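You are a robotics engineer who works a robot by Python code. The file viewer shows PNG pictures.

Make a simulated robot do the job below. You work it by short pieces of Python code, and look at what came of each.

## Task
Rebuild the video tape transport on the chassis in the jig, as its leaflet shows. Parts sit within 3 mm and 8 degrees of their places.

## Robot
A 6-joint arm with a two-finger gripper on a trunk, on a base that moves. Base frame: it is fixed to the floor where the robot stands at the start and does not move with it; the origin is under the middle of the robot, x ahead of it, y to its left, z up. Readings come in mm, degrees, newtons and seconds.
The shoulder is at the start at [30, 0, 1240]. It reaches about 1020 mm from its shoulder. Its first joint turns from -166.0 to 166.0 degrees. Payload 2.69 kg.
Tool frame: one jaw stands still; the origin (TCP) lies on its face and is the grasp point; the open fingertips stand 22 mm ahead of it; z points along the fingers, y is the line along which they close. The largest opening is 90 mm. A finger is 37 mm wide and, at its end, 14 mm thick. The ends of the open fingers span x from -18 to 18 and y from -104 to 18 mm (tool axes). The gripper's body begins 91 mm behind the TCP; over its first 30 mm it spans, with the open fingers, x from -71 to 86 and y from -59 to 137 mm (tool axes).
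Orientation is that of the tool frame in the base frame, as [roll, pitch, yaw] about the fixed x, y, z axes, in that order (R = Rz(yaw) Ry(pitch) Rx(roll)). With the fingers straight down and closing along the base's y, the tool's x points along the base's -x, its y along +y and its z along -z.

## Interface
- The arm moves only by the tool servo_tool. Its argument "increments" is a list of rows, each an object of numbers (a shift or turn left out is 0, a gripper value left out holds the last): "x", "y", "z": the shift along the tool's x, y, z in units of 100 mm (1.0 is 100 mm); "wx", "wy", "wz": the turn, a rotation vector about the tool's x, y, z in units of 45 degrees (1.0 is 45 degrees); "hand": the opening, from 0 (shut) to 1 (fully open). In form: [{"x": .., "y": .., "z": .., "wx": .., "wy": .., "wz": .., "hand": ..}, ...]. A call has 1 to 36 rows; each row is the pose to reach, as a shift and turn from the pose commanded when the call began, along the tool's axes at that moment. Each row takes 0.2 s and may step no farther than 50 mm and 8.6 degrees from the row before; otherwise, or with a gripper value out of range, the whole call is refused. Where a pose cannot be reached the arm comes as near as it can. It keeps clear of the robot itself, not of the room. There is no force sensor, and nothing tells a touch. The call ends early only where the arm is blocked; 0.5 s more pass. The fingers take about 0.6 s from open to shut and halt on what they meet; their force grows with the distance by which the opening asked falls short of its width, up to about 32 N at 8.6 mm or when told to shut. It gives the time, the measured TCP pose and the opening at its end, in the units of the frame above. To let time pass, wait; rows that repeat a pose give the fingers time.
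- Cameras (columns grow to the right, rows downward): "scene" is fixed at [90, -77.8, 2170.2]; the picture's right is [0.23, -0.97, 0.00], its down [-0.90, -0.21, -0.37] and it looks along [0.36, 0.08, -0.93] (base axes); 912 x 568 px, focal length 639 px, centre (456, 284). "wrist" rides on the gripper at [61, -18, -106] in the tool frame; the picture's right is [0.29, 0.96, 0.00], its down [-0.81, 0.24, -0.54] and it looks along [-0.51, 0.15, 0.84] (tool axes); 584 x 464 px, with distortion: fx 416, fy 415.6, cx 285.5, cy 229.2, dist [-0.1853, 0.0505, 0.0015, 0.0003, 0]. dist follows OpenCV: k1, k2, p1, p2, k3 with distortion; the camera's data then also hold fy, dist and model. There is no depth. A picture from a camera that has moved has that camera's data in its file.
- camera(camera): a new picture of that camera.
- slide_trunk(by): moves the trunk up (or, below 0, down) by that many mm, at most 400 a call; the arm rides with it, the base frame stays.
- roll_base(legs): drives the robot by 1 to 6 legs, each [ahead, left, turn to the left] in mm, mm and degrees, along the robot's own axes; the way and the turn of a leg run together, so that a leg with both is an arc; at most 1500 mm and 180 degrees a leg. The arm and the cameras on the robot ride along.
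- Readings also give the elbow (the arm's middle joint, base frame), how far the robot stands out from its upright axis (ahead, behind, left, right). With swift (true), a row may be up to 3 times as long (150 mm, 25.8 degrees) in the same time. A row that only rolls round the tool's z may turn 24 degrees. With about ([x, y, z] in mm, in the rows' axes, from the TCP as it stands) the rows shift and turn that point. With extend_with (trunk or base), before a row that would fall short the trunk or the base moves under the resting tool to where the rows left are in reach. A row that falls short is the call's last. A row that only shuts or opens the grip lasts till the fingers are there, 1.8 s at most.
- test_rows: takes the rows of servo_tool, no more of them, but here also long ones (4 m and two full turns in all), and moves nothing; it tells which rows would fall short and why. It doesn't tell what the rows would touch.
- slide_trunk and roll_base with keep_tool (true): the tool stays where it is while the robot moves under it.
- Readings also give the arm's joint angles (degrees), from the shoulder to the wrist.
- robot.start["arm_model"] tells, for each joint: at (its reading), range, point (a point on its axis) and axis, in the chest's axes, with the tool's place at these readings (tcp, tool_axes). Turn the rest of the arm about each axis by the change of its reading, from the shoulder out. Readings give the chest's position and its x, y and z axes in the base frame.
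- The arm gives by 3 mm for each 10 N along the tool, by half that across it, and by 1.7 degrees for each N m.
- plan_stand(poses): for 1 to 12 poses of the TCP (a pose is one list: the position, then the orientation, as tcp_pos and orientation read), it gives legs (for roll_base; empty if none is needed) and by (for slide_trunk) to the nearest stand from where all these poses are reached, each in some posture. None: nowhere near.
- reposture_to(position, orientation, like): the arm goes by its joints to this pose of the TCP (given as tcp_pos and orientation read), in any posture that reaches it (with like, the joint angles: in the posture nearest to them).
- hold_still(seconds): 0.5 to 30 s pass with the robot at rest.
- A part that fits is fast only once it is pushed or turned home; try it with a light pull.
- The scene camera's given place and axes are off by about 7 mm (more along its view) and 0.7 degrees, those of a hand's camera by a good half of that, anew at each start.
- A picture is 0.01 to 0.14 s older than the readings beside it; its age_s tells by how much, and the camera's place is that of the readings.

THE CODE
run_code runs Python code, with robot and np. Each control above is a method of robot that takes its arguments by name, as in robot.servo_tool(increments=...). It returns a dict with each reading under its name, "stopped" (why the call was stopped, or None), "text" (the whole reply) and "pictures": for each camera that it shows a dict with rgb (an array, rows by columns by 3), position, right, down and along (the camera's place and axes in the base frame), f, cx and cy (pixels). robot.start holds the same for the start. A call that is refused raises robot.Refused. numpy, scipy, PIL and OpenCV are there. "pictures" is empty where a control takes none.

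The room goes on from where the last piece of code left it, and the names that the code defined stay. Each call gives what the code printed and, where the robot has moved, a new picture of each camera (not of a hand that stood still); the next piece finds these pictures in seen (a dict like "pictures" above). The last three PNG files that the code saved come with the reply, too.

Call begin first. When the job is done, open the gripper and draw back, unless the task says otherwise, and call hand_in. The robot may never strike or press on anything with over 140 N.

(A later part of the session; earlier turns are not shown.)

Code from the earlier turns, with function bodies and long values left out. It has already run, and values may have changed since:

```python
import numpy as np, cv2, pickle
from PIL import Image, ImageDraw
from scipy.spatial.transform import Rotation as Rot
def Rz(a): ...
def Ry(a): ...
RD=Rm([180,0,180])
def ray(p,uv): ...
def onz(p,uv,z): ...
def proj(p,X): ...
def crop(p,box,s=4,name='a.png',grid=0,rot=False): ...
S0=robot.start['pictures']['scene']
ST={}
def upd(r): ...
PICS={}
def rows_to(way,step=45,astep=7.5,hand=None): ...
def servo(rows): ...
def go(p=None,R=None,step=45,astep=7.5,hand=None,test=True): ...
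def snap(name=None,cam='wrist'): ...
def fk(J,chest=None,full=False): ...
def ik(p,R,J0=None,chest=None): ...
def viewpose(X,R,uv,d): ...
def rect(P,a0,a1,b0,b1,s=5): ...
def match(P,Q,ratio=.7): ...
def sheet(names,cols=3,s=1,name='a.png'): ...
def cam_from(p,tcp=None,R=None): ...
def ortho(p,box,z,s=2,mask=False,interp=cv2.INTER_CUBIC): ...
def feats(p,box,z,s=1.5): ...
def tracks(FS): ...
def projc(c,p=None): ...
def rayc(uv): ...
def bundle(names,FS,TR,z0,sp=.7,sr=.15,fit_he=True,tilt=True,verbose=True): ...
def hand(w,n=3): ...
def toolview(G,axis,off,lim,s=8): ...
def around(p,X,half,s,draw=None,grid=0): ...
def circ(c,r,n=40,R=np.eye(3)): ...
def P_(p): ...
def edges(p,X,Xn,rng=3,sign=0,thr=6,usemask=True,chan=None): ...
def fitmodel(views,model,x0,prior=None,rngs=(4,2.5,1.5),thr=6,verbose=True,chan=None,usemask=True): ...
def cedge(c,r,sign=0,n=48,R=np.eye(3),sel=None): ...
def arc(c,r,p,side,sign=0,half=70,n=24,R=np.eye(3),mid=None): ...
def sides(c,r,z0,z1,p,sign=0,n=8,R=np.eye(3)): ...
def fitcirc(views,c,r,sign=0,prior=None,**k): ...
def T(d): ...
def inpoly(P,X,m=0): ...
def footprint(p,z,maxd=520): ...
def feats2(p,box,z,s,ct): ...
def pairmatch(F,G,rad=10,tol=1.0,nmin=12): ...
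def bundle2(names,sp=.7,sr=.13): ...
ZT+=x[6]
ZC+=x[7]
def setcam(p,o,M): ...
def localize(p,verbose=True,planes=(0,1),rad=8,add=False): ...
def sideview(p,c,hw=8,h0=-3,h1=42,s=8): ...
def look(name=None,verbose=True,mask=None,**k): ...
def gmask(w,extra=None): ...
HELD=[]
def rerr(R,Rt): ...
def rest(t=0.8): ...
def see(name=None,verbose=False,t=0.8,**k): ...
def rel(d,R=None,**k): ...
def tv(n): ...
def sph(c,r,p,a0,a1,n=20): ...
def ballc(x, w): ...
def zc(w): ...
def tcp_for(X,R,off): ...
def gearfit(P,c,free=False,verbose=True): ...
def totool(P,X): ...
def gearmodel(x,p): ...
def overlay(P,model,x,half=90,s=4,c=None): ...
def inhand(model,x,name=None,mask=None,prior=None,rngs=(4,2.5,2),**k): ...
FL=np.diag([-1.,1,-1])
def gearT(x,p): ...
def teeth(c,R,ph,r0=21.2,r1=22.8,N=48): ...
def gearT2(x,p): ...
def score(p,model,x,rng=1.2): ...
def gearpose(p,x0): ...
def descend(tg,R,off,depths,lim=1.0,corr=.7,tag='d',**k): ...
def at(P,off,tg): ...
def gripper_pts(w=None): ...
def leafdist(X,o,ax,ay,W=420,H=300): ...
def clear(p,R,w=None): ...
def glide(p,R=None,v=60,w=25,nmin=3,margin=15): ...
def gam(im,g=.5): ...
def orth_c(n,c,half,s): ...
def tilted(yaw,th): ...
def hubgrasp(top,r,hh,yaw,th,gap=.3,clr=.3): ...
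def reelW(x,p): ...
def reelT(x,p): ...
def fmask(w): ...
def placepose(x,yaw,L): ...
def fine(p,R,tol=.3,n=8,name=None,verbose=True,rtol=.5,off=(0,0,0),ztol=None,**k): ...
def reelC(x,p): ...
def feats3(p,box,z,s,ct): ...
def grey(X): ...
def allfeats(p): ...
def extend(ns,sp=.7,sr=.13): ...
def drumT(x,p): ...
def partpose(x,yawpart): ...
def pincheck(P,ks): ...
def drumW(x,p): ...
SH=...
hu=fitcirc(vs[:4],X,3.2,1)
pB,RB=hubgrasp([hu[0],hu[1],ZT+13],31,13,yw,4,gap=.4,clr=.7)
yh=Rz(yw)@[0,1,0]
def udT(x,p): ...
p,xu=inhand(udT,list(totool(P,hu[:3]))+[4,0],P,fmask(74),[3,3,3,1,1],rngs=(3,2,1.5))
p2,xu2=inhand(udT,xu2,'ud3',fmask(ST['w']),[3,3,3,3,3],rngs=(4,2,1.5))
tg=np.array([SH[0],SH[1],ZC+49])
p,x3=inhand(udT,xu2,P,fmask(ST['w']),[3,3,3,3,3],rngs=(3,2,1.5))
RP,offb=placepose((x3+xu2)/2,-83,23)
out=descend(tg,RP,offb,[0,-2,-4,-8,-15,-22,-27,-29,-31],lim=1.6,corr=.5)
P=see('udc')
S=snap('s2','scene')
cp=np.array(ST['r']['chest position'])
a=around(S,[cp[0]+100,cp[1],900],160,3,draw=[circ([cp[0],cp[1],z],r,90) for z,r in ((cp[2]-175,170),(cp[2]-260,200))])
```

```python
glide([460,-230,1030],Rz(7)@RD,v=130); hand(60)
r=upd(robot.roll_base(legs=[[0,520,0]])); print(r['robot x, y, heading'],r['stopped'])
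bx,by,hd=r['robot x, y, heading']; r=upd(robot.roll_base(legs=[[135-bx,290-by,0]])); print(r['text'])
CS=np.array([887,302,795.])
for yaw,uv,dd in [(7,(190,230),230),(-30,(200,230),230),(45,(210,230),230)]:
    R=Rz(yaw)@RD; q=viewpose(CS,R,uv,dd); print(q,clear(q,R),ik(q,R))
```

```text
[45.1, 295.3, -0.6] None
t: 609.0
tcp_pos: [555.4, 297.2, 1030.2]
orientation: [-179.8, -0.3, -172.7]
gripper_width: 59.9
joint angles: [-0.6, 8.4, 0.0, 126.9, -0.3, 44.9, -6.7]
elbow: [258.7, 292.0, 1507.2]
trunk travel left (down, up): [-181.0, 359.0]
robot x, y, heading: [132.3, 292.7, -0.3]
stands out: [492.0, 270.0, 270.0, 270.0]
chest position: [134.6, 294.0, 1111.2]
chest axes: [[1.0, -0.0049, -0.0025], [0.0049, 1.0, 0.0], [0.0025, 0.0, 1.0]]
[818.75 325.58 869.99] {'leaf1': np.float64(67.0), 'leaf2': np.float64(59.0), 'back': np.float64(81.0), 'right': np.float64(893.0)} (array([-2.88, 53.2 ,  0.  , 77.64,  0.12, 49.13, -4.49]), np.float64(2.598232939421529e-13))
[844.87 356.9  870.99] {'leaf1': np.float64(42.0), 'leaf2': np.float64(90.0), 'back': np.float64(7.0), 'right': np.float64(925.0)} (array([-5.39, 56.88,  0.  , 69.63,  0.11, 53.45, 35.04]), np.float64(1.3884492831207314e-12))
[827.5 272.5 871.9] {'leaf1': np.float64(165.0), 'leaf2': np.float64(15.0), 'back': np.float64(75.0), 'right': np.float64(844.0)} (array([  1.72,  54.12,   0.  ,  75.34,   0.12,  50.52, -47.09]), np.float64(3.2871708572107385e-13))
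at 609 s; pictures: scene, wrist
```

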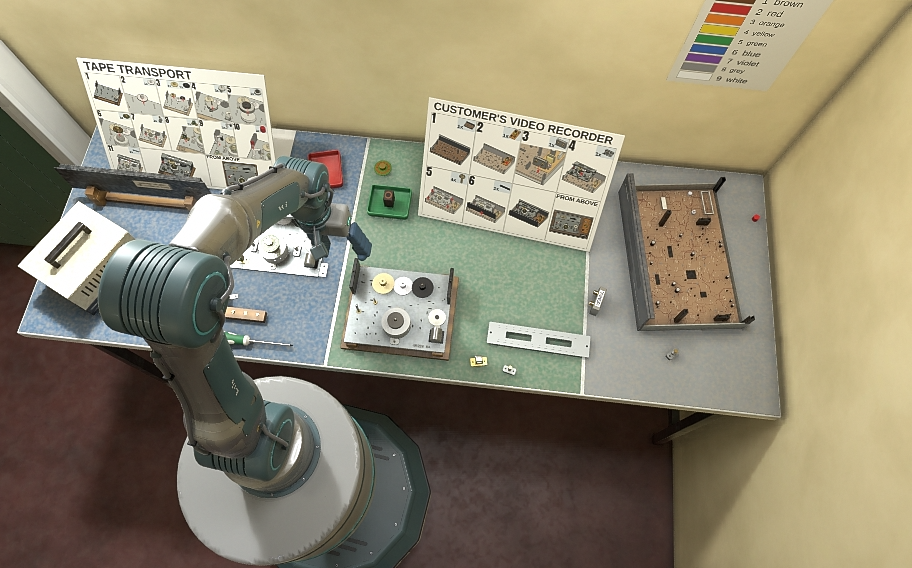

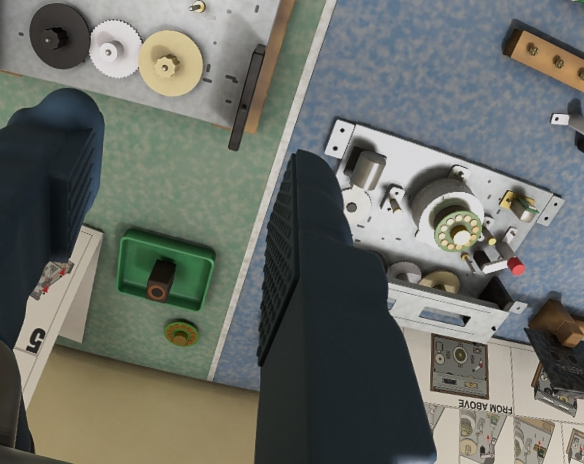

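```python
for n,q,R in [('st0',[760,320,890],Rz(7)@Ry(-20)@RD),('st1',[820,325,890],Rz(7)@RD),('st2',[870,325,885],Rz(7)@RD),('st3',[830,355,890],Rz(-15)@RD)]:
    print(n,clear(np.array(q),R)); glide(q,R,v=100); rest(.8); snap(n); PICS[n]['mask']=gmask(60)
extend(['st0','st1','st2','st3'])
sheet([around(n,CS,60,5,grid=20) for n in ('st0','st1','st2','st3','bk0','c9')])
```

```text
st0 {'leaf1': np.float64(132.0), 'leaf2': np.float64(70.0), 'back': np.float64(175.0), 'right': np.float64(894.0)}
st1 {'leaf1': np.float64(71.0), 'leaf2': np.float64(61.0), 'back': np.float64(79.0), 'right': np.float64(892.0)}
st2 {'leaf1': np.float64(69.0), 'leaf2': np.float64(56.0), 'back': np.float64(30.0), 'right': np.float64(886.0)}
st3 {'leaf1': np.float64(46.0), 'leaf2': np.float64(85.0), 'back': np.float64(51.0), 'right': np.float64(919.0)}
med 0.2039978540814645
st0 [ 0.8  -0.12 -0.25  0.04 -0.02  0.01] 194 185
st1 [-0.43 -0.97  0.25 -0.04 -0.07 -0.06] 239 163
st2 [-1.71  0.02  0.15 -0.1  -0.04  0.01] 171 91
st3 [-0.76  0.72  0.2  -0.01 -0.12 -0.12] 230 126
at 619 s; pictures: scene, wrist, a.png
```

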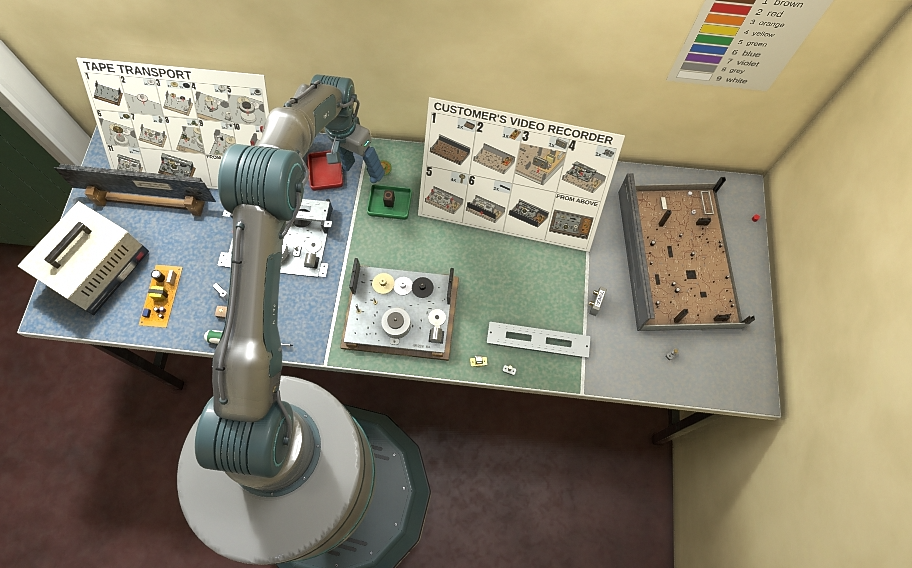

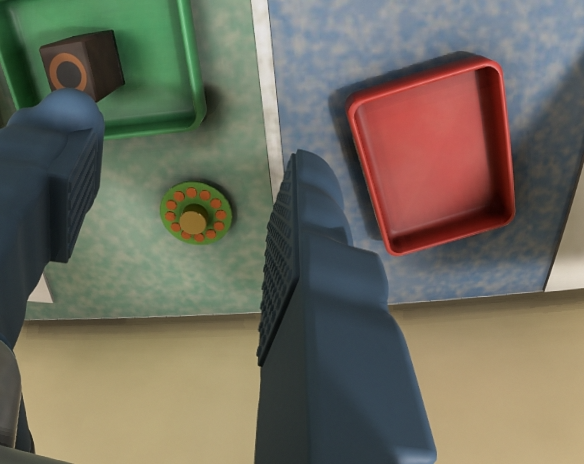

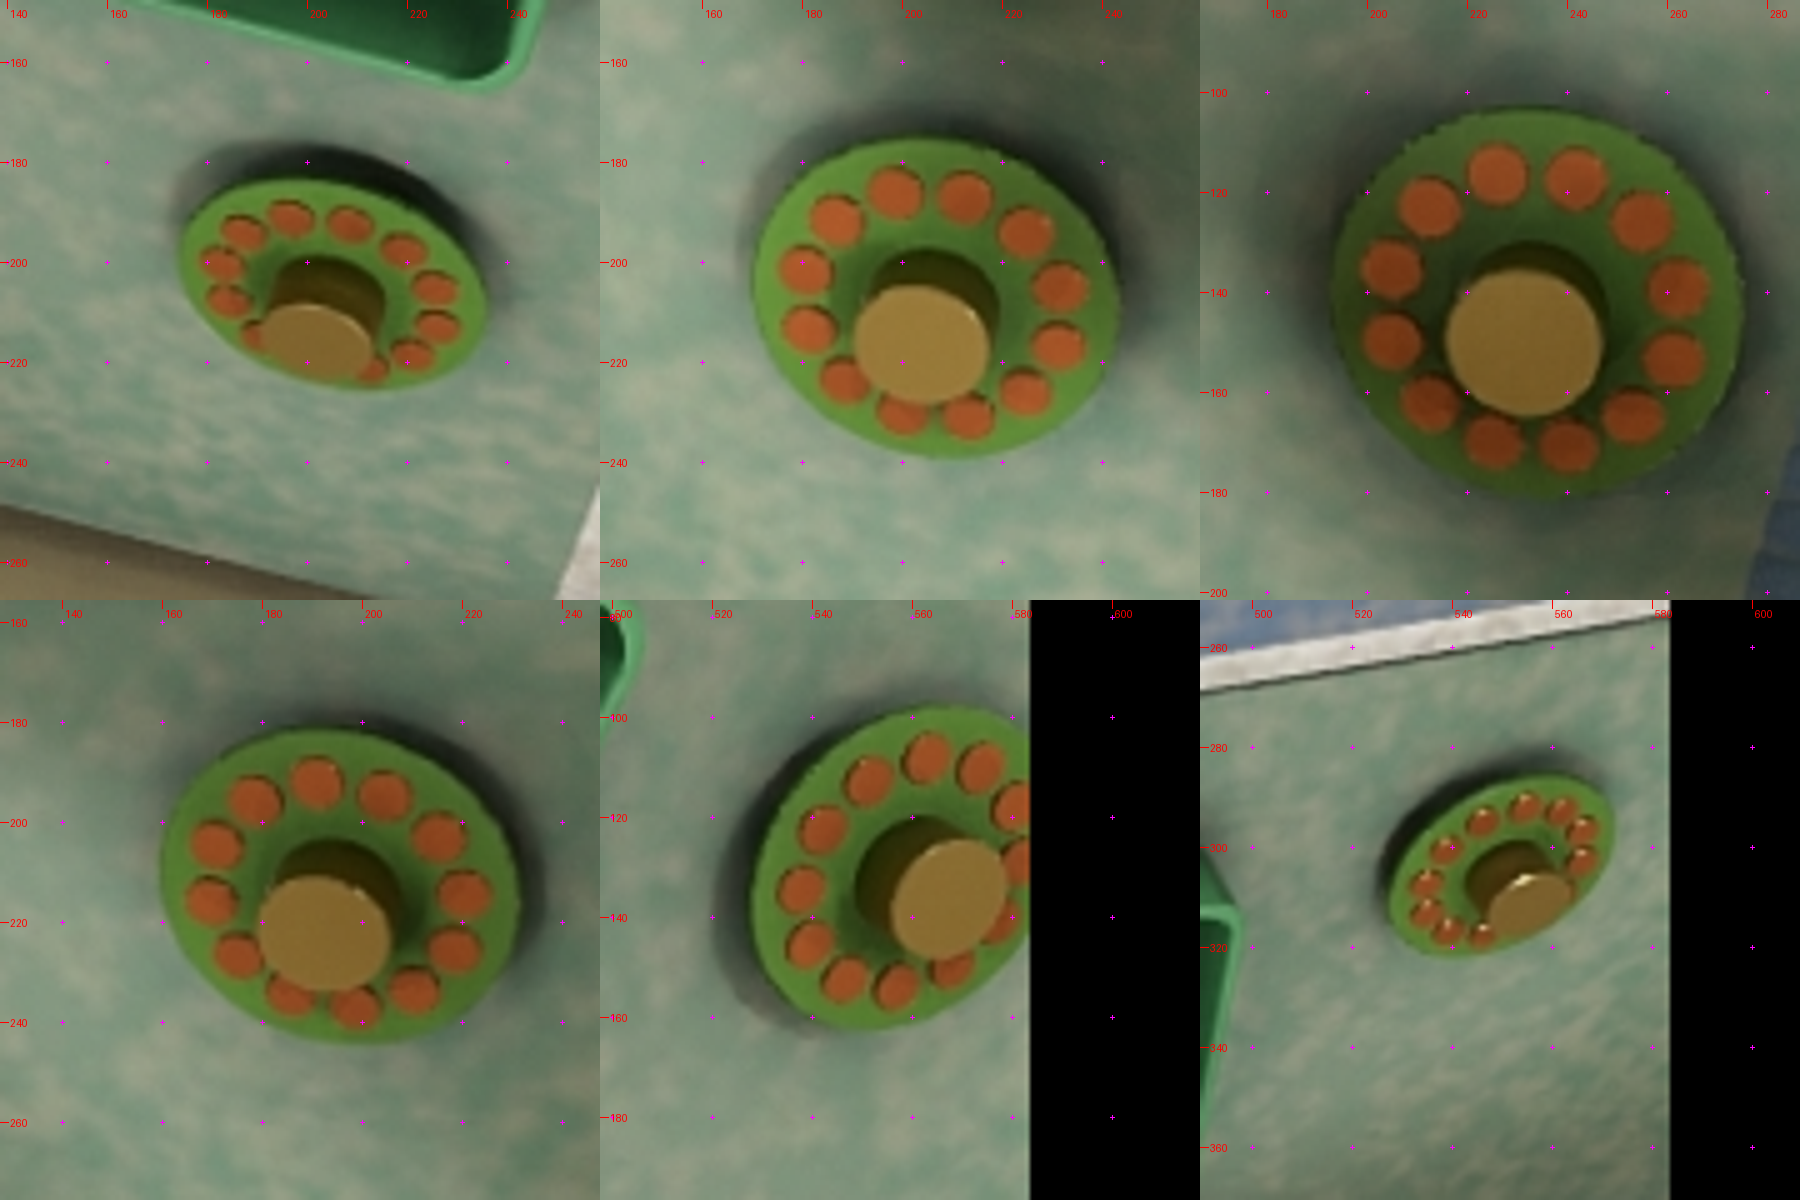

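```python
vs=['st0','st1','st2','st3','bk0','c9']
X=T(dict(zip(vs[:4],[(202,215.5),(204,216.5),(231.5,150),(192.5,222)])))
ks=fitcirc(vs[:4],X,8,chan=[1,0,0]); ds_=fitmodel(vs[:5],lambda x,p:[arc(x[:3],x[3],p,-1,0,88,40)],[ks[0],ks[1],ks[2]-10,22],[.1,.1,5,3]); print(ks[2]-ZT,ds_[2]-ZT)
dn=fitmodel(['st0','c9','st1','st3'],lambda x,p:[arc(x[:3],x[3],p,1,0,60,40)],[ks[0],ks[1],ds_[2]-1,ds_[3]],[.1,.1,5,.05]); print(dn[2]-ZT)
sheet([gam(around(n,ks[:3]-[0,0,10],45,9,draw=[circ(ds_[:3],22),circ([ks[0],ks[1],ZT],18),circ([ks[0],ks[1],ZT],22)]),.45) for n in ('st0','c9')],2)
```

```text
[888.28 305.45 799.66] maxerr 0.1
fit [888.25 305.37 800.13   7.93] sd [0.11 0.03 0.18 0.03] n 177 med 0.13
fit [888.28 305.32 790.7   22.05] sd [0.08 0.04 0.16 0.06] n 162 med 0.12
16.514317802105552 7.090609643014659
fit [888.35 305.46 790.76  21.98] sd [0.07 0.05 0.12 0.04] n 160 med 0.17
7.14435528524632
at 619 s; pictures: a.png
```

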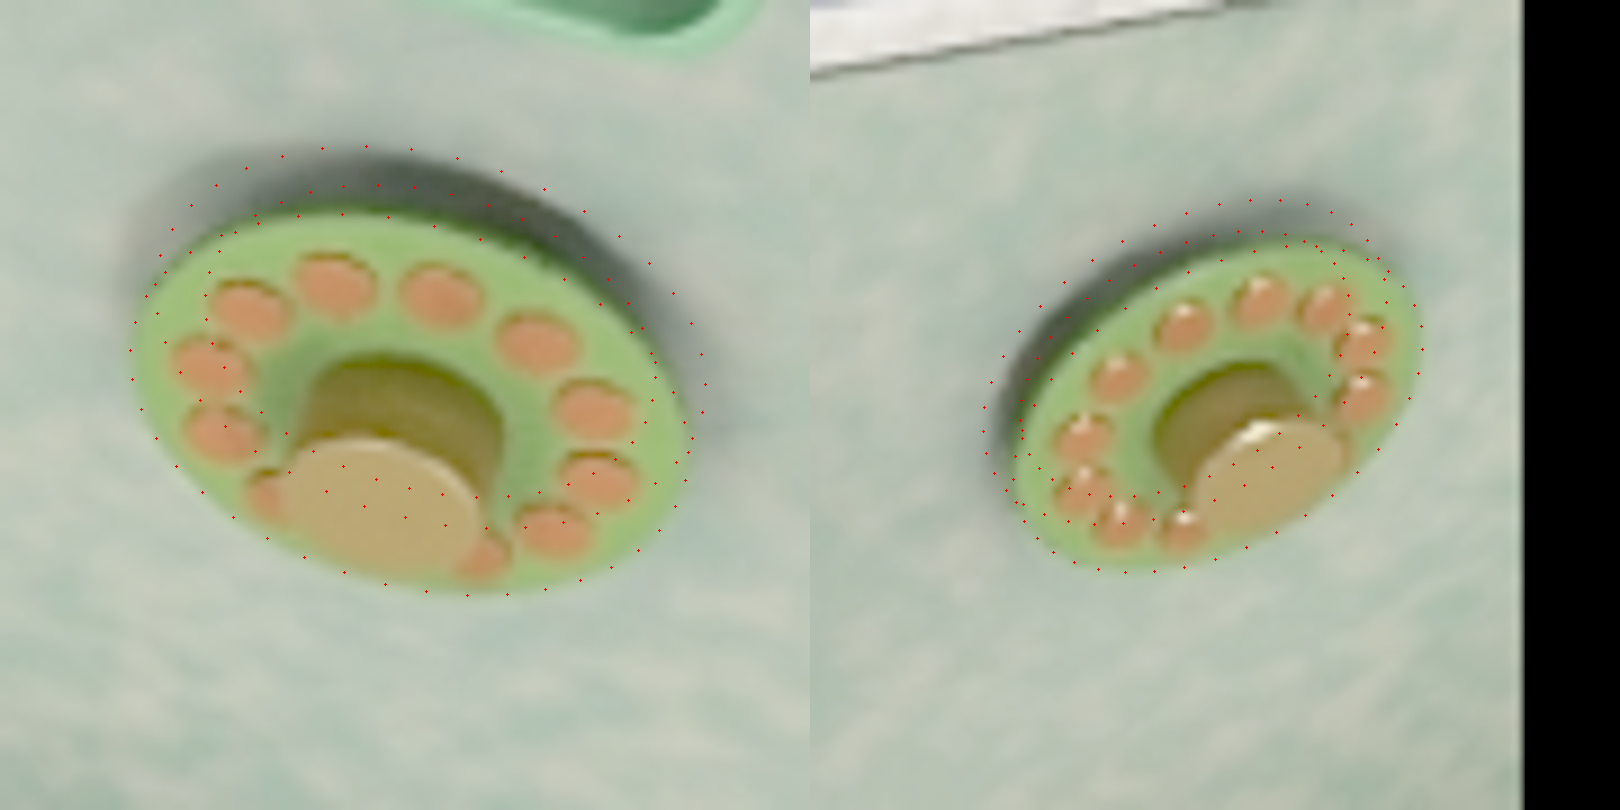

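```python
b=T(dict(j10=(524,222),j8=(519,229),cr2=(252,361))); 
v=ray(S0,(429,98)); 
for z in (1020,1040,1060): print(onz(S0,(429,98),z))
print('scene corner',onz(S0,(418,215),ZT),'scene stator',onz(S0,(383,168),ZT+7))
print('tray',T(dict(st3=(200,122),st0=(238,160))), 'block top',T(dict(st3=(68,72),bk0=(426,152),bk2=(149,290))))
print('back edge',onz(PICS['st3'],[(100,319),(540,290)],ZT))
for yw in (7,-5,-15,-25):
    pB,RB=hubgrasp([ks[0],ks[1],ZT+16.6],8,9.5,yw,14.5,gap=.2,clr=.7); J,er=ik(pB,RB); pts=fk(J,full=True)[2]
    X=pB+gripper_pts(24)@RB.T
    print(yw,pB,clear(pB,RB,24),J,'wrist',pts[5],'ball',pB+RB@[0,-15.5-9,zc(15.5)]-[ks[0],ks[1],ZT],'finger',pB+RB@[23,-24-27,zc(24)])
```

```text
[779.91 186.4  789.28] maxerr 2.7
[ 944.33  185.48 1020.  ]
[ 929.47  180.91 1040.  ]
[ 914.62  176.33 1060.  ]
scene corner [777.87 180.47 783.61] scene stator [881.98 297.6  790.61]
[828.54 312.84 798.34] maxerr 1.1
[795.95 262.33 829.58] maxerr 1.2
tray [828.54 312.84 798.34] block top [795.95 262.33 829.58]
back edge [[989.33 220.03 783.61]
 [946.72 552.94 783.61]]
7 [887.63 310.41 811.09] {'leaf1': np.float64(112.0), 'leaf2': np.float64(22.0), 'back': np.float64(14.0), 'right': np.float64(851.0)} [  3.21  70.44   0.    52.    16.45  61.18 -18.94] wrist [ 894.97  251.26 1041.51] ball [  2.13 -17.38  16.97] finger [870.62 260.2  792.11]
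-5 [888.69 310.43 811.09] {'leaf1': np.float64(108.0), 'leaf2': np.float64(22.0), 'back': np.float64(14.0), 'right': np.float64(846.0)} [ 3.28 68.36  0.   56.55 17.73 55.93 -8.67] wrist [ 883.58  251.05 1041.51] ball [ -1.53 -17.44  16.97] finger [861.62 264.85 792.11]
-15 [889.56 310.28 811.09] {'leaf1': np.float64(108.0), 'leaf2': np.float64(19.0), 'back': np.float64(7.0), 'right': np.float64(846.0)} [ 3.2  66.77  0.   60.02 18.39 51.62  0.23] wrist [ 874.23  252.69 1041.51] ball [ -4.53 -16.91  16.97] finger [854.98 270.09 792.11]
-25 [890.39 309.98 811.09] {'leaf1': np.float64(112.0), 'leaf2': np.float64(20.0), 'back': np.float64(-10.0), 'right': np.float64(848.0)} [ 2.98 65.35  0.   63.16 18.56 47.44  9.6 ] wrist [ 865.3   255.93 1041.52] ball [ -7.4  -15.87  16.97] finger [849.36 276.4  792.11]
at 619 s; pictures: none, as the robot has not moved
```

```python
yw=-6; pB,RB=hubgrasp([ks[0],ks[1],ZT+16.6],8,9.5,yw,14.5,gap=.2,clr=.7); yh=Rz(yw)@[0,1,0]
hand(24); glide([850,335,900],RB,v=60,margin=8); see(verbose=True); glide(pB+yh*3+[0,0,25],RB,v=30,margin=8); P=fine(pB+yh*3+[0,0,22],RB,tol=.8,name='st4',add=True)
def stT(x,p):
    R=Rot.from_rotvec(np.radians([x[3],x[4],0])).as_matrix()@FL; top=np.array(x[:3])
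    return [cedge(top,7.85,0,40,R),cedge(top-R[:,2]*9.45,22,0,90,R)]+[cedge(top+R@[16*np.cos(a),16*np.sin(a),-8.8],3.2,0,10,R) for a in np.radians(x[5]+np.arange(12)*30)]
def best_spin(p,model,x0,spins,prior,rngs=(2,1.5,1),k=5):
    c=[]
    for s_ in spins: x=np.array(x0,float); x[k]=s_; c.append((score(p,model,x,1.5),s_))
    x=np.array(x0,float); x[k]=max(c)[1]; return fitmodel([p],model,x,prior,rngs=rngs)
p=tv(P); p['mask']=fmask(24); xs=best_spin(p,stT,list(totool(P,ks[:3]))+[14.5,0,0],np.arange(0,30,2),[3,3,3,2,2,10]); print(totool(P,ks[:3]))
sheet([overlay(p,stT,xs,80,6)],1); S=snap(None,'scene'); crop(S,(280,60,500,240),4,'b.png')
```

```text
loc [849.39 334.82 900.81] dev [ 0.29  0.12  0.21  0.03 -0.19 -0.25] sd [0.13 0.1  0.25] [142, 0] e 0.31
fine err [-0.08 -0.15  0.56] [-0.08 -0.21  0.17] n 131 sd [0.09 0.08 0.17] it 1 
fit [ -0.21 -15.9   30.87  14.45   0.48   9.53] sd [0.15 0.08 0.4  0.4  0.36 0.21] n 175 med 0.42
[  0.08 -16.02  30.48]
at 628 s; pictures: scene, wrist, a.png, b.png
```

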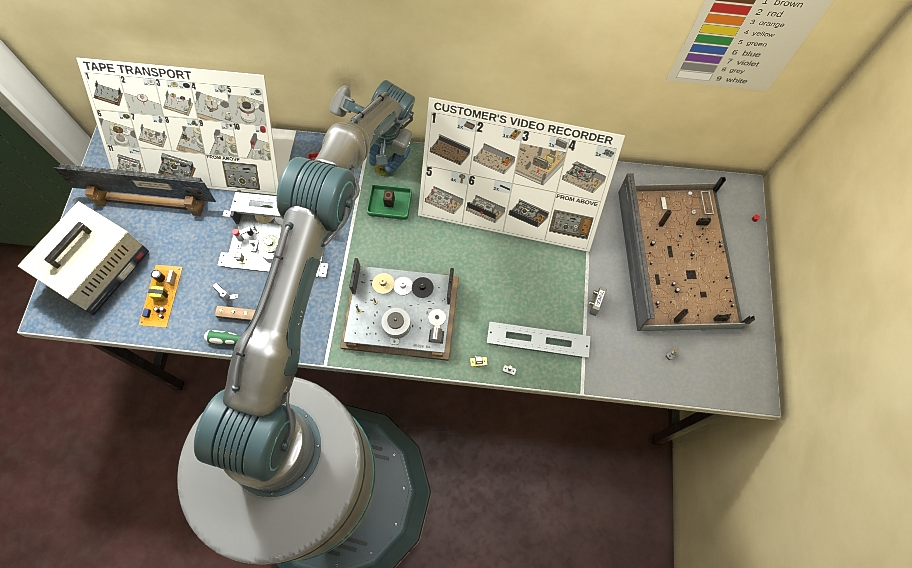

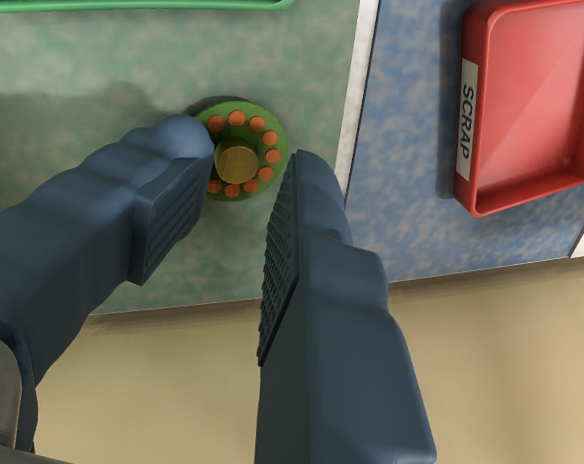

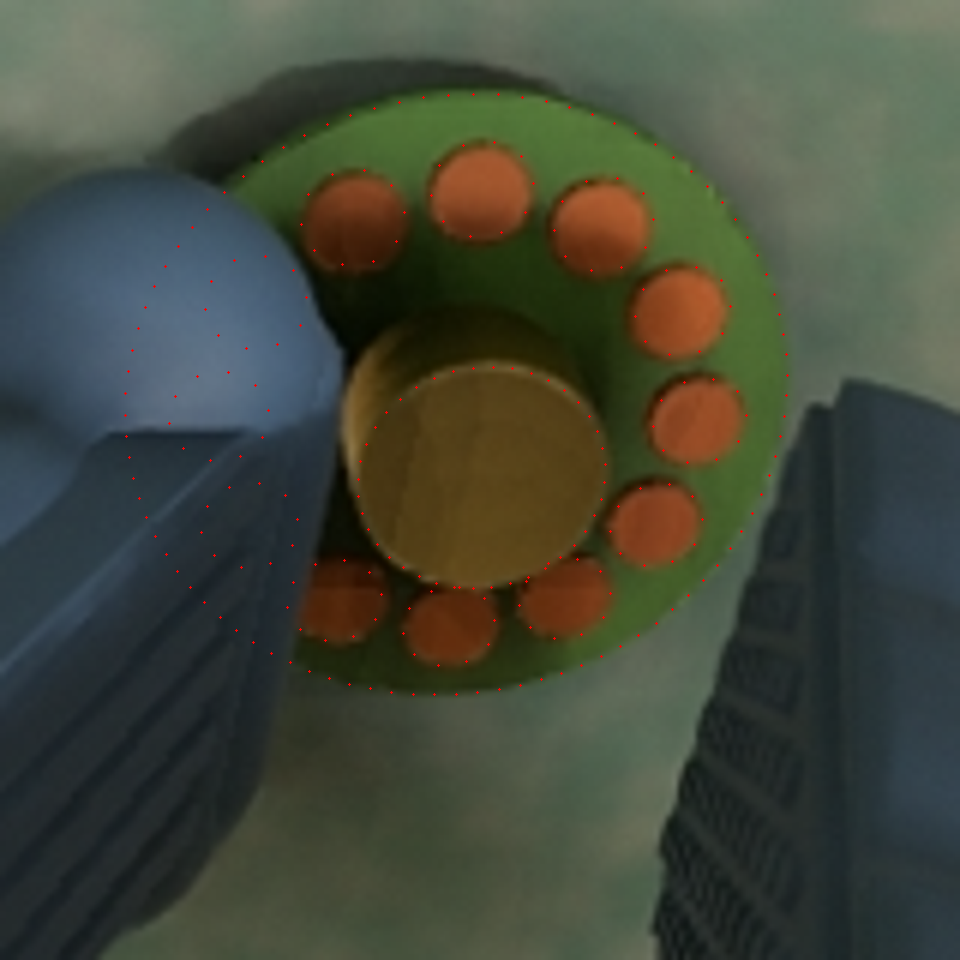

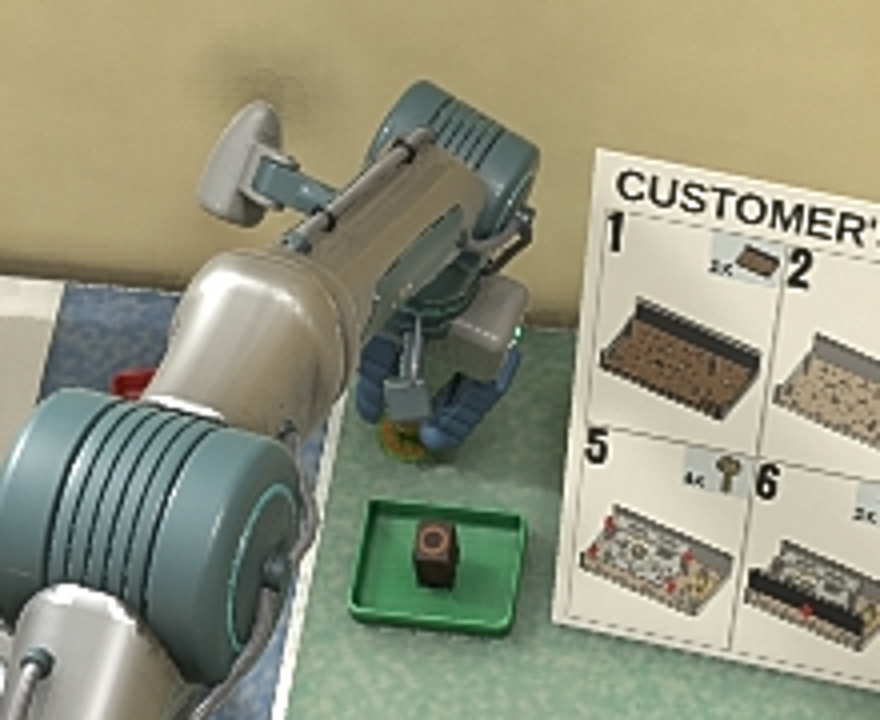

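```python
def stW(x,p):
    R=Rz(x[5]); top=np.array(x[:3]); return [cedge(top+R@[x[3]*np.cos(a),x[3]*np.sin(a),-x[6]],x[4],-1,10,R) for a in np.radians(np.arange(12)*30)]
sp0=(xs[5]+yw)%30
cw=fitmodel(['st0','st1','st2','st3','st4'],stW,[ks[0],ks[1],ZT+16.6,16,3.2,sp0,8.8],[1,1,.01,2,2,5,2],rngs=(2.5,1.5,1),chan=[1,-.5,0])
def stT(x,p):
    R=Rot.from_rotvec(np.radians([x[3],x[4],0])).as_matrix()@FL@Rz(x[5]); top=np.array(x[:3])
    return [arc(top,7.9,p,-1,0,80,24,R),arc(top-R[:,2]*9.5,22.03,p,-1,0,85,40,R)]+[cedge(top+R@[cw[3]*np.cos(a),cw[3]*np.sin(a),-cw[6]],cw[4],-1,10,R) for a in np.radians(np.arange(12)*30)]
def stfit(P,x0):
    p=tv(P); p['mask']=fmask(P['w']); m=p['mask']
    R=Rot.from_rotvec(np.radians([x0[3],x0[4],0])).as_matrix()@FL
    kn=np.r_[proj(p,circ(x0[:3],8.8,20,R)),proj(p,circ(x0[:3]-R[:,2]*9.5,8.8,20,R))]; cv2.fillConvexPoly(m,cv2.convexHull(kn.astype('int32')),0)
    return p,fitmodel([p],lambda x,p:stT(x,p)[2:],x0,[3,3,3,3,3,5],rngs=(3,1.5,1),chan=[1,-.5,0])
p,xs=stfit(P,xs); print(totool(P,[cw[0],cw[1],ZT+16.6]))
K0=P['tv']+P['Rv']@xs[:3]; print(K0-[cw[0],cw[1],ZT+16.6])
pB,RB=hubgrasp([cw[0],cw[1],ZT+16.6],8,9.5,yw,14.5,gap=.5,clr=.8)
hand(17.5); print(ST['w']); glide(pB+yh*.4+[0,0,10],RB,v=15,margin=5); P=fine(pB+yh*.4+[0,0,10],RB,tol=.4,ztol=.8)
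out=descend(pB,RB,np.zeros(3),[5,2.5,1,0],corr=.6); P=out[-1]; PICS['st5']=P
p,xs=stfit(P,np.r_[totool(P,[cw[0],cw[1],ZT+16.6]),xs[3:]]); print(totool(P,[cw[0],cw[1],ZT+16.6]))
sheet([overlay(p,stT,xs,80,6)],1)
```

```text
fit [888.15 305.4  800.21  15.6    3.09   4.22   8.02] sd [0.06 0.02 0.01 0.03 0.02 0.09 0.1 ] n 525 med 0.16
fit [  0.1  -15.88  31.    14.71  -0.95   9.97] sd [0.22 0.11 0.7  0.67 0.72 0.18] n 80 med 0.12
[  0.18 -15.99  30.4 ]
[ 0.12  0.25 -0.55]
17.4
fine err [-0.18  0.14  0.53] [-0.05  0.06 -0.29] n 110 sd [0.09 0.1  0.17] it 1 
Traceback (most recent call last):
  File "code80", line 18, in <module>
    out=descend(pB,RB,np.zeros(3),[5,2.5,1,0],corr=.6); P=out[-1]; PICS['st5']=P
Exception: clearance {'leaf1': np.float64(106.0), 'leaf2': np.float64(23.0), 'back': np.float64(14.0), 'right': np.float64(847.0)} at 0.09
at 633 s; pictures: scene, wrist
```

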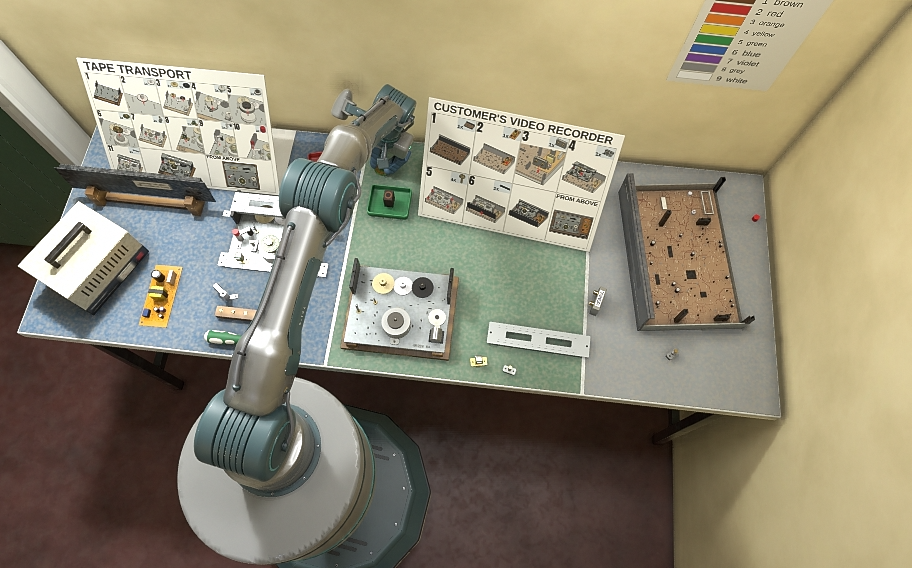

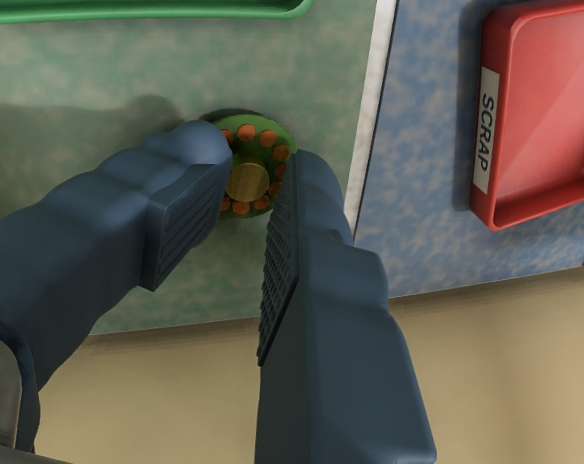

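```python
glide.__defaults__=(None,60,25,3,8)
K0=np.array([cw[0],cw[1],ZT+16.6])
out=descend(pB,RB,np.zeros(3),[5,2.5,1,0],corr=.6); P=out[-1]; PICS['st5']=P
p,xs=stfit(P,np.r_[totool(P,K0),xs[3:]]); print(totool(P,K0))
sheet([overlay(p,stT,xs,80,6)],1)
```

```text
cmd 5.0 at [0.36 0.45 4.82] rot [-0.07  0.05 -0.3 ] w 17.4 n 98
cmd 2.5 at [-0.13  0.26  2.19] rot [-0.03  0.13 -0.28] w 17.4 n 101
cmd 1.0 at [ 0.27 -0.61  0.28] rot [-0.07  0.13 -0.29] w 17.4 n 97
cmd 0.0 at [ 0.31  0.1  -0.39] rot [-0.01  0.08 -0.32] w 17.4 n 92
fit [-0.31 -7.92 10.78 14.74 -2.17 10.07] sd [0.46 0.21 1.18 1.43 1.12 0.29] n 44 med 0.43
[ 0.25 -7.96  8.88]
at 640 s; pictures: scene, wrist, a.png
```

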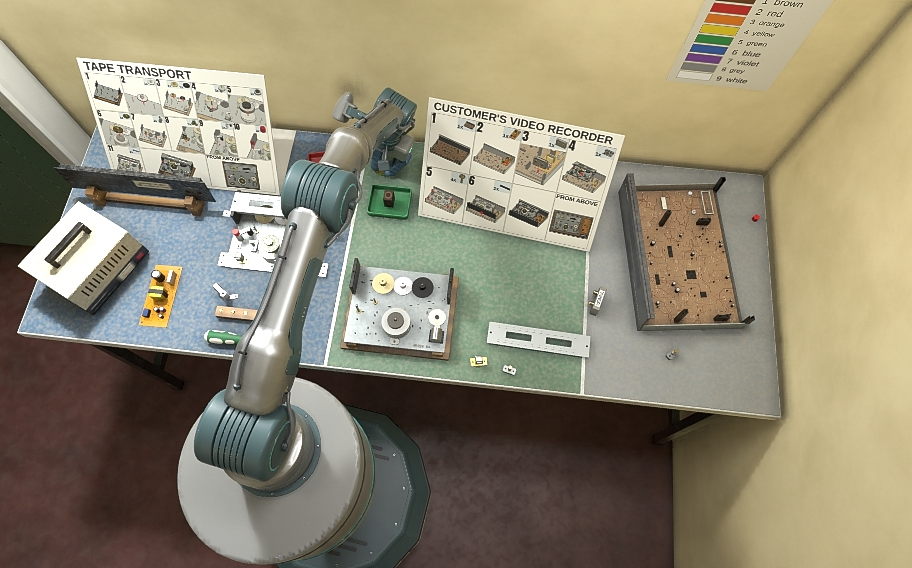

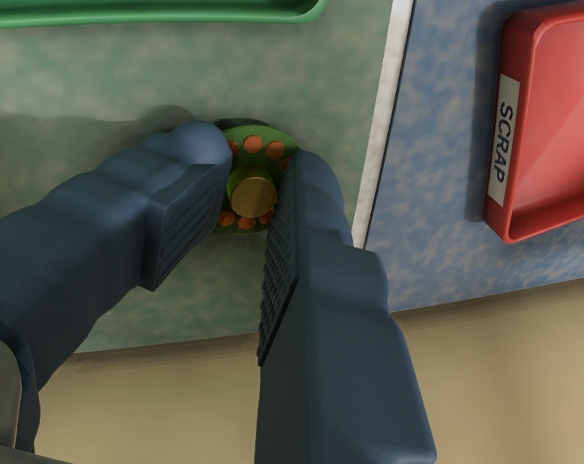

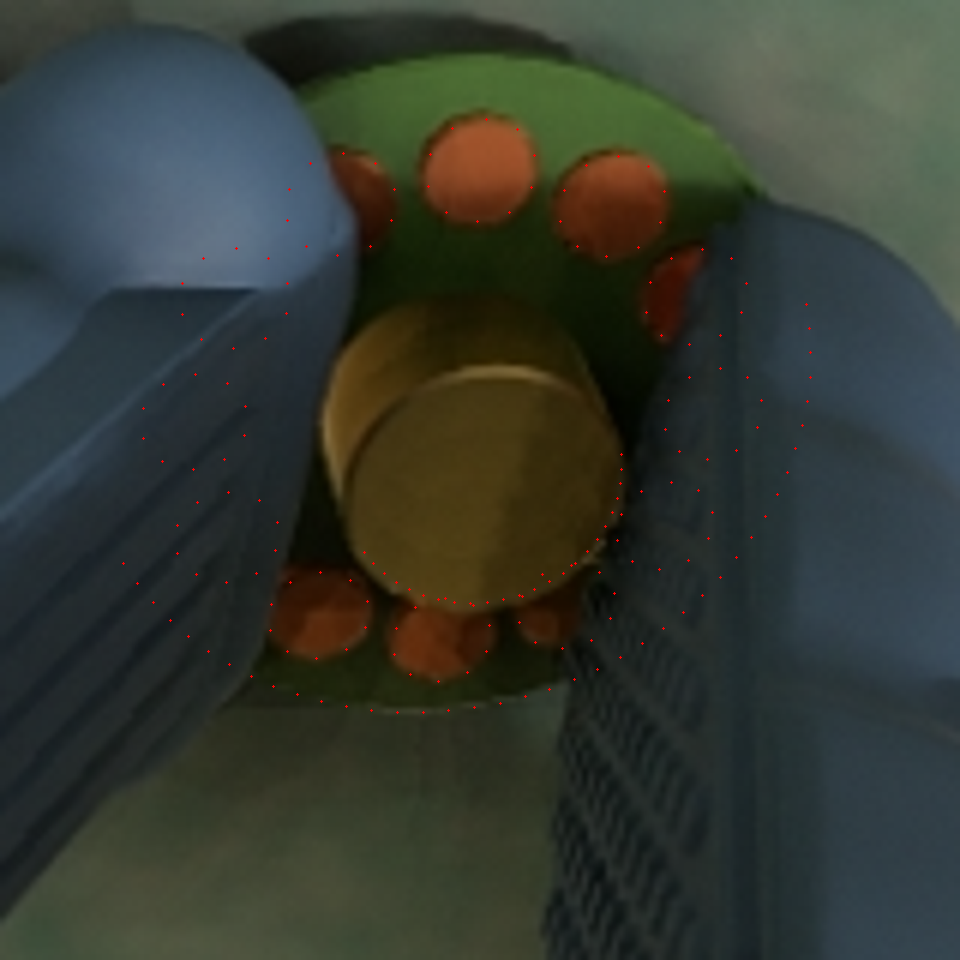

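```python
hand(13.5,4); P1=see('st6'); print(ST['w'],P1['tv']-pB)
glide(ST['p']+[0,0,4],v=8); P2=see('st7'); print(ST['w'],P2['tv']-pB); P3=see('st8',t=4); print(ST['w'])
x0=np.r_[totool(PICS['st5'],K0),14.5,0,10]
def stA(x,p):
    R=Rot.from_rotvec(np.radians([x[3],x[4],0])).as_matrix()@FL@Rz(x[5]); top=np.array(x[:3])
    return [cedge(top,7.8,0,40,R),cedge(top-R[:,2]*9.5,22.03,0,90,R)]+stT(x,p)[2:]
sheet([overlay(tv(q),stA,x0,70,4.2) for q in (PICS['st5'],P1,P3)],3)
```

```text
14.3 [ 0.4   0.59 -0.53]
14.3 [0.8  0.85 2.59]
14.3
at 647 s; pictures: scene, wrist, a.png
```

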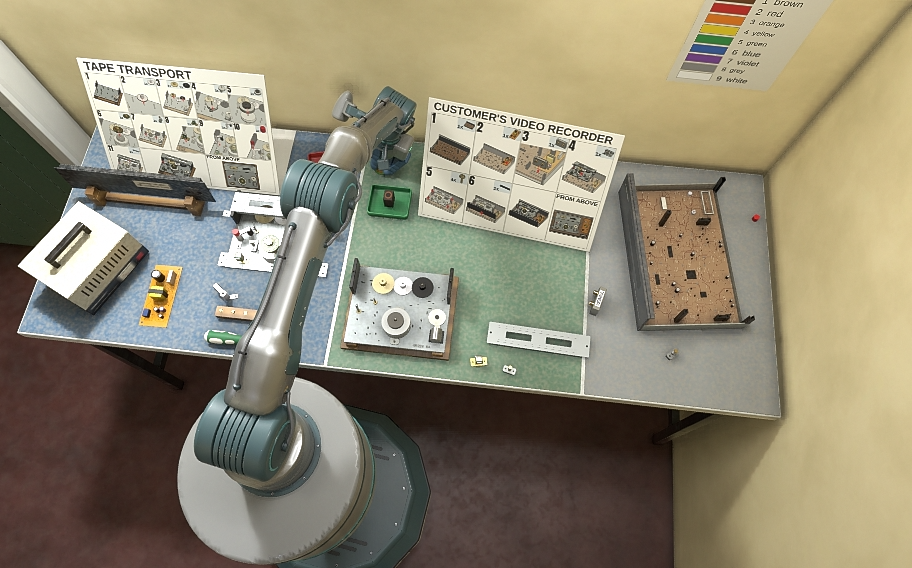

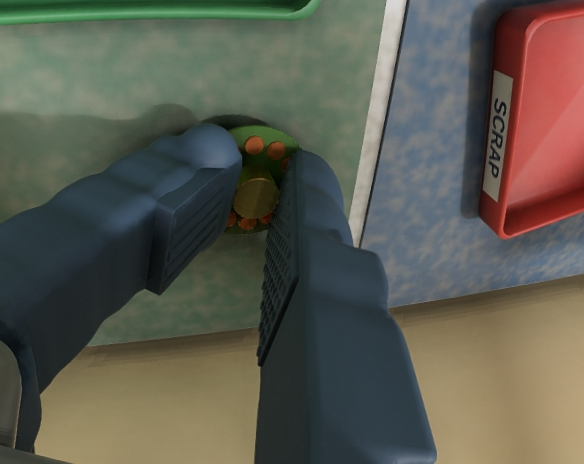

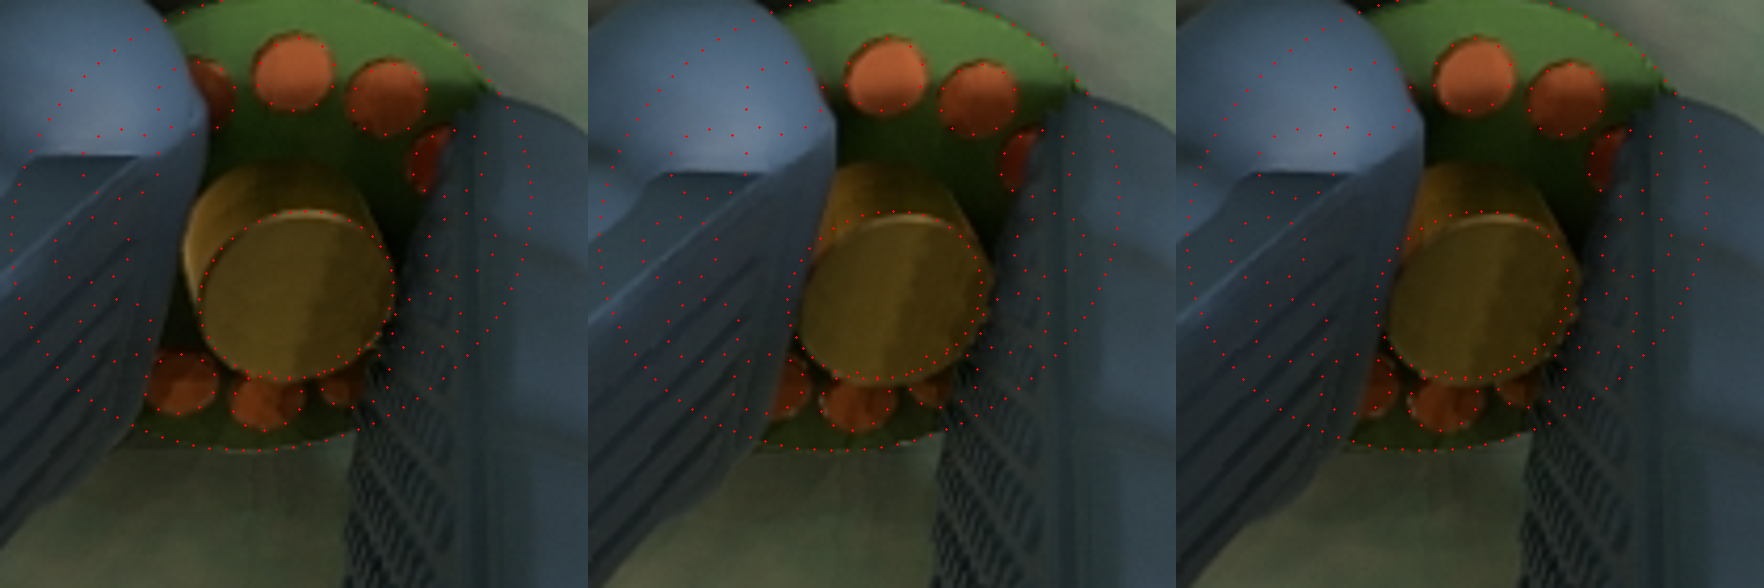

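```python
def stB(x,p):
    R=Rot.from_rotvec(np.radians([x[3],x[4],0])).as_matrix()@FL@Rz(x[5]); top=np.array(x[:3])
    out=[cedge(top,7.8,0,40,R),cedge(top-R[:,2]*9.5,22.03,0,120,R)]
    for a in np.radians(np.arange(12)*30):
        c=top+R@[cw[3]*np.cos(a),cw[3]*np.sin(a),-cw[6]]
        if c[0]-top[0]>10: out.append(cedge(c,cw[4],0,16,R))
        elif c[0]-top[0]<-10: out.append(arc(c,cw[4],p,-1,0,70,8,R))
    return out
def lift_gamma(p): q=dict(p); q['rgb']=gam(p['rgb'],.6); return q
def stfit(P,x0):
    p=lift_gamma(tv(P)); p['mask']=fmask(P['w']); return p,fitmodel([p],stB,x0,[2,2,2,4,4,5],rngs=(2.5,1.5,1),thr=4)
p5,x5=stfit(PICS['st5'],x0); print('truth',x0[:3],np.degrees(Rot.from_matrix(PICS['st5']['Rv'].T@RD).as_rotvec()))
p8,x8=stfit(P3,x5+[0,.8,0,2,0,0])
HELD[:]=[np.r_[circ([0,-10,18],26),circ([0,-8,8],10)]]
glide(ST['p']+[-8,8,50],v=25); glide([800,320,935],v=40); P=see('st9'); p9,x9=stfit(P,x8); print(ST['w'])
sheet([overlay(q,stB,xx,70,4.2) for q,xx in ((p5,x5),(p8,x8),(p9,x9))],3)
```

```text
fit [ 0.26 -8.15  8.51 13.91  0.83 10.62] sd [0.17 0.05 0.41 0.44 0.35 0.22] n 125 med 0.34
truth [ 0.25 -7.96  8.88] [14.47  0.72 -6.3 ]
fit [ 0.27 -7.17  8.28 16.95  0.88 11.  ] sd [0.18 0.06 0.48 0.49 0.41 0.22] n 113 med 0.41
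fit [ 0.9  -7.27  7.57 17.42  0.13 11.04] sd [0.15 0.06 0.38 0.48 0.29 0.24] n 106 med 0.25
14.3
at 654 s; pictures: scene, wrist, a.png
```

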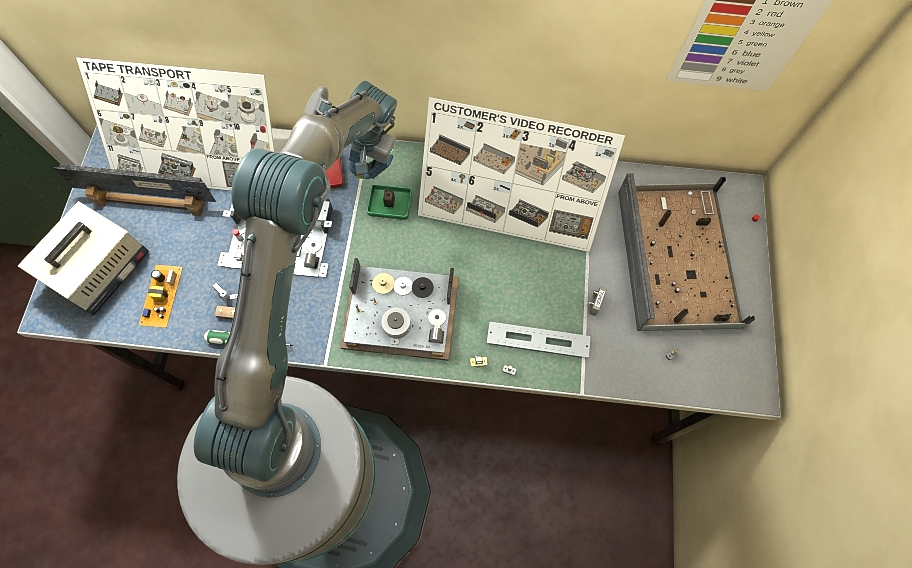

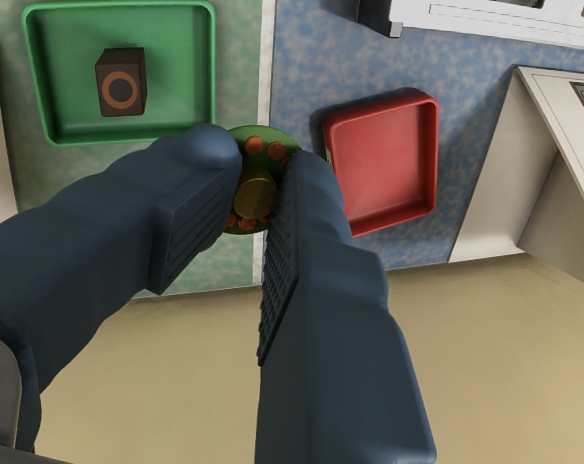

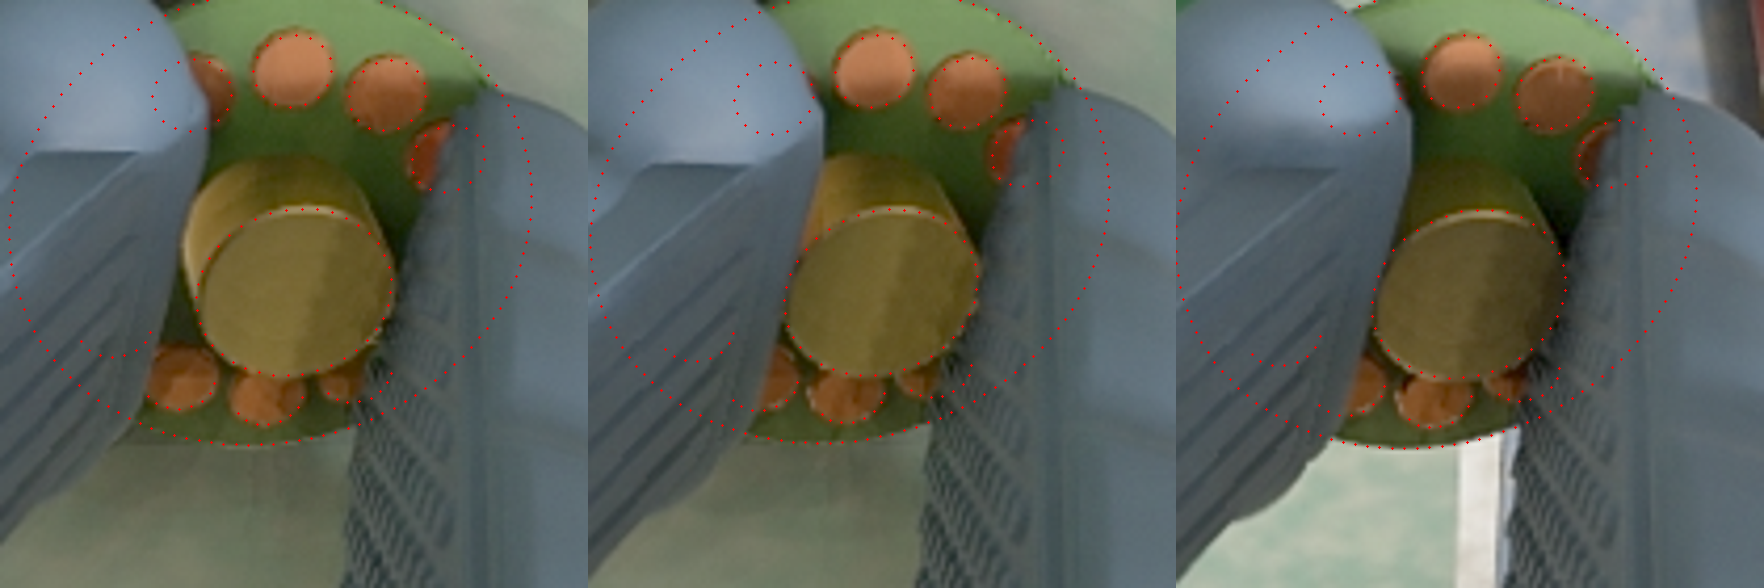

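```python
xs=np.array([.45,-7.05,8.4,17.5,.1,11.]); RP,offb=placepose(xs,0,16.6); tg=np.array([SH[0],SH[1],ZC+49]); print(offb,ik(tcp_for(tg,RP,offb),RP))
glide([650,230,950],RP,v=50); glide(tcp_for(tg+[0,0,45],RP,offb),RP,v=50); P=see(verbose=True)
print(fitmodel([P],lambda x,p:[cedge(np.array([x[0],x[1],ZC+43]),17.93,0,70),cedge(np.array([x[0],x[1],ZC+33]),30.93,0,100)],SH[:2],rngs=(2,1.5)))
glide(tcp_for(tg+[0,0,4],RP,offb),RP,v=30); P=fine(tg+[0,0,2],RP,off=offb,tol=.35,ztol=.8,verbose=2); p,x_=stfit(P,xs)
sheet([overlay(p,stB,xs,110,4)],1)
```

```text
[  0.48 -12.04  24.23] (array([ 32.22,  26.64,   0.  , 132.89,  27.97,  33.15, -57.74]), np.float64(2.459099744063139e-11))
loc [488.72 161.   937.86] dev [ 0.52  0.4   0.66 -0.03 -0.03 -0.02] sd [0.08 0.05 0.08] [502, 8] e 0.13
fit [488.28 155.9 ] sd [0.04 0.05] n 72 med 0.13
[488.28 155.9 ]
fine err [ 0.2  -0.32 -0.43] [-0.04  0.04  0.09] n 394 sd [0.09 0.06 0.08] it 2 [[-0.1, 0.8, 1.8], [0.8, -0.0, 0.6], [0.2, -0.3, -0.4]]
fit [ 0.3  -7.2   8.97 18.1  -0.69 10.77] sd [0.17 0.07 0.38 0.54 0.29 0.23] n 107 med 0.29
at 668 s; pictures: scene, wrist, a.png
```

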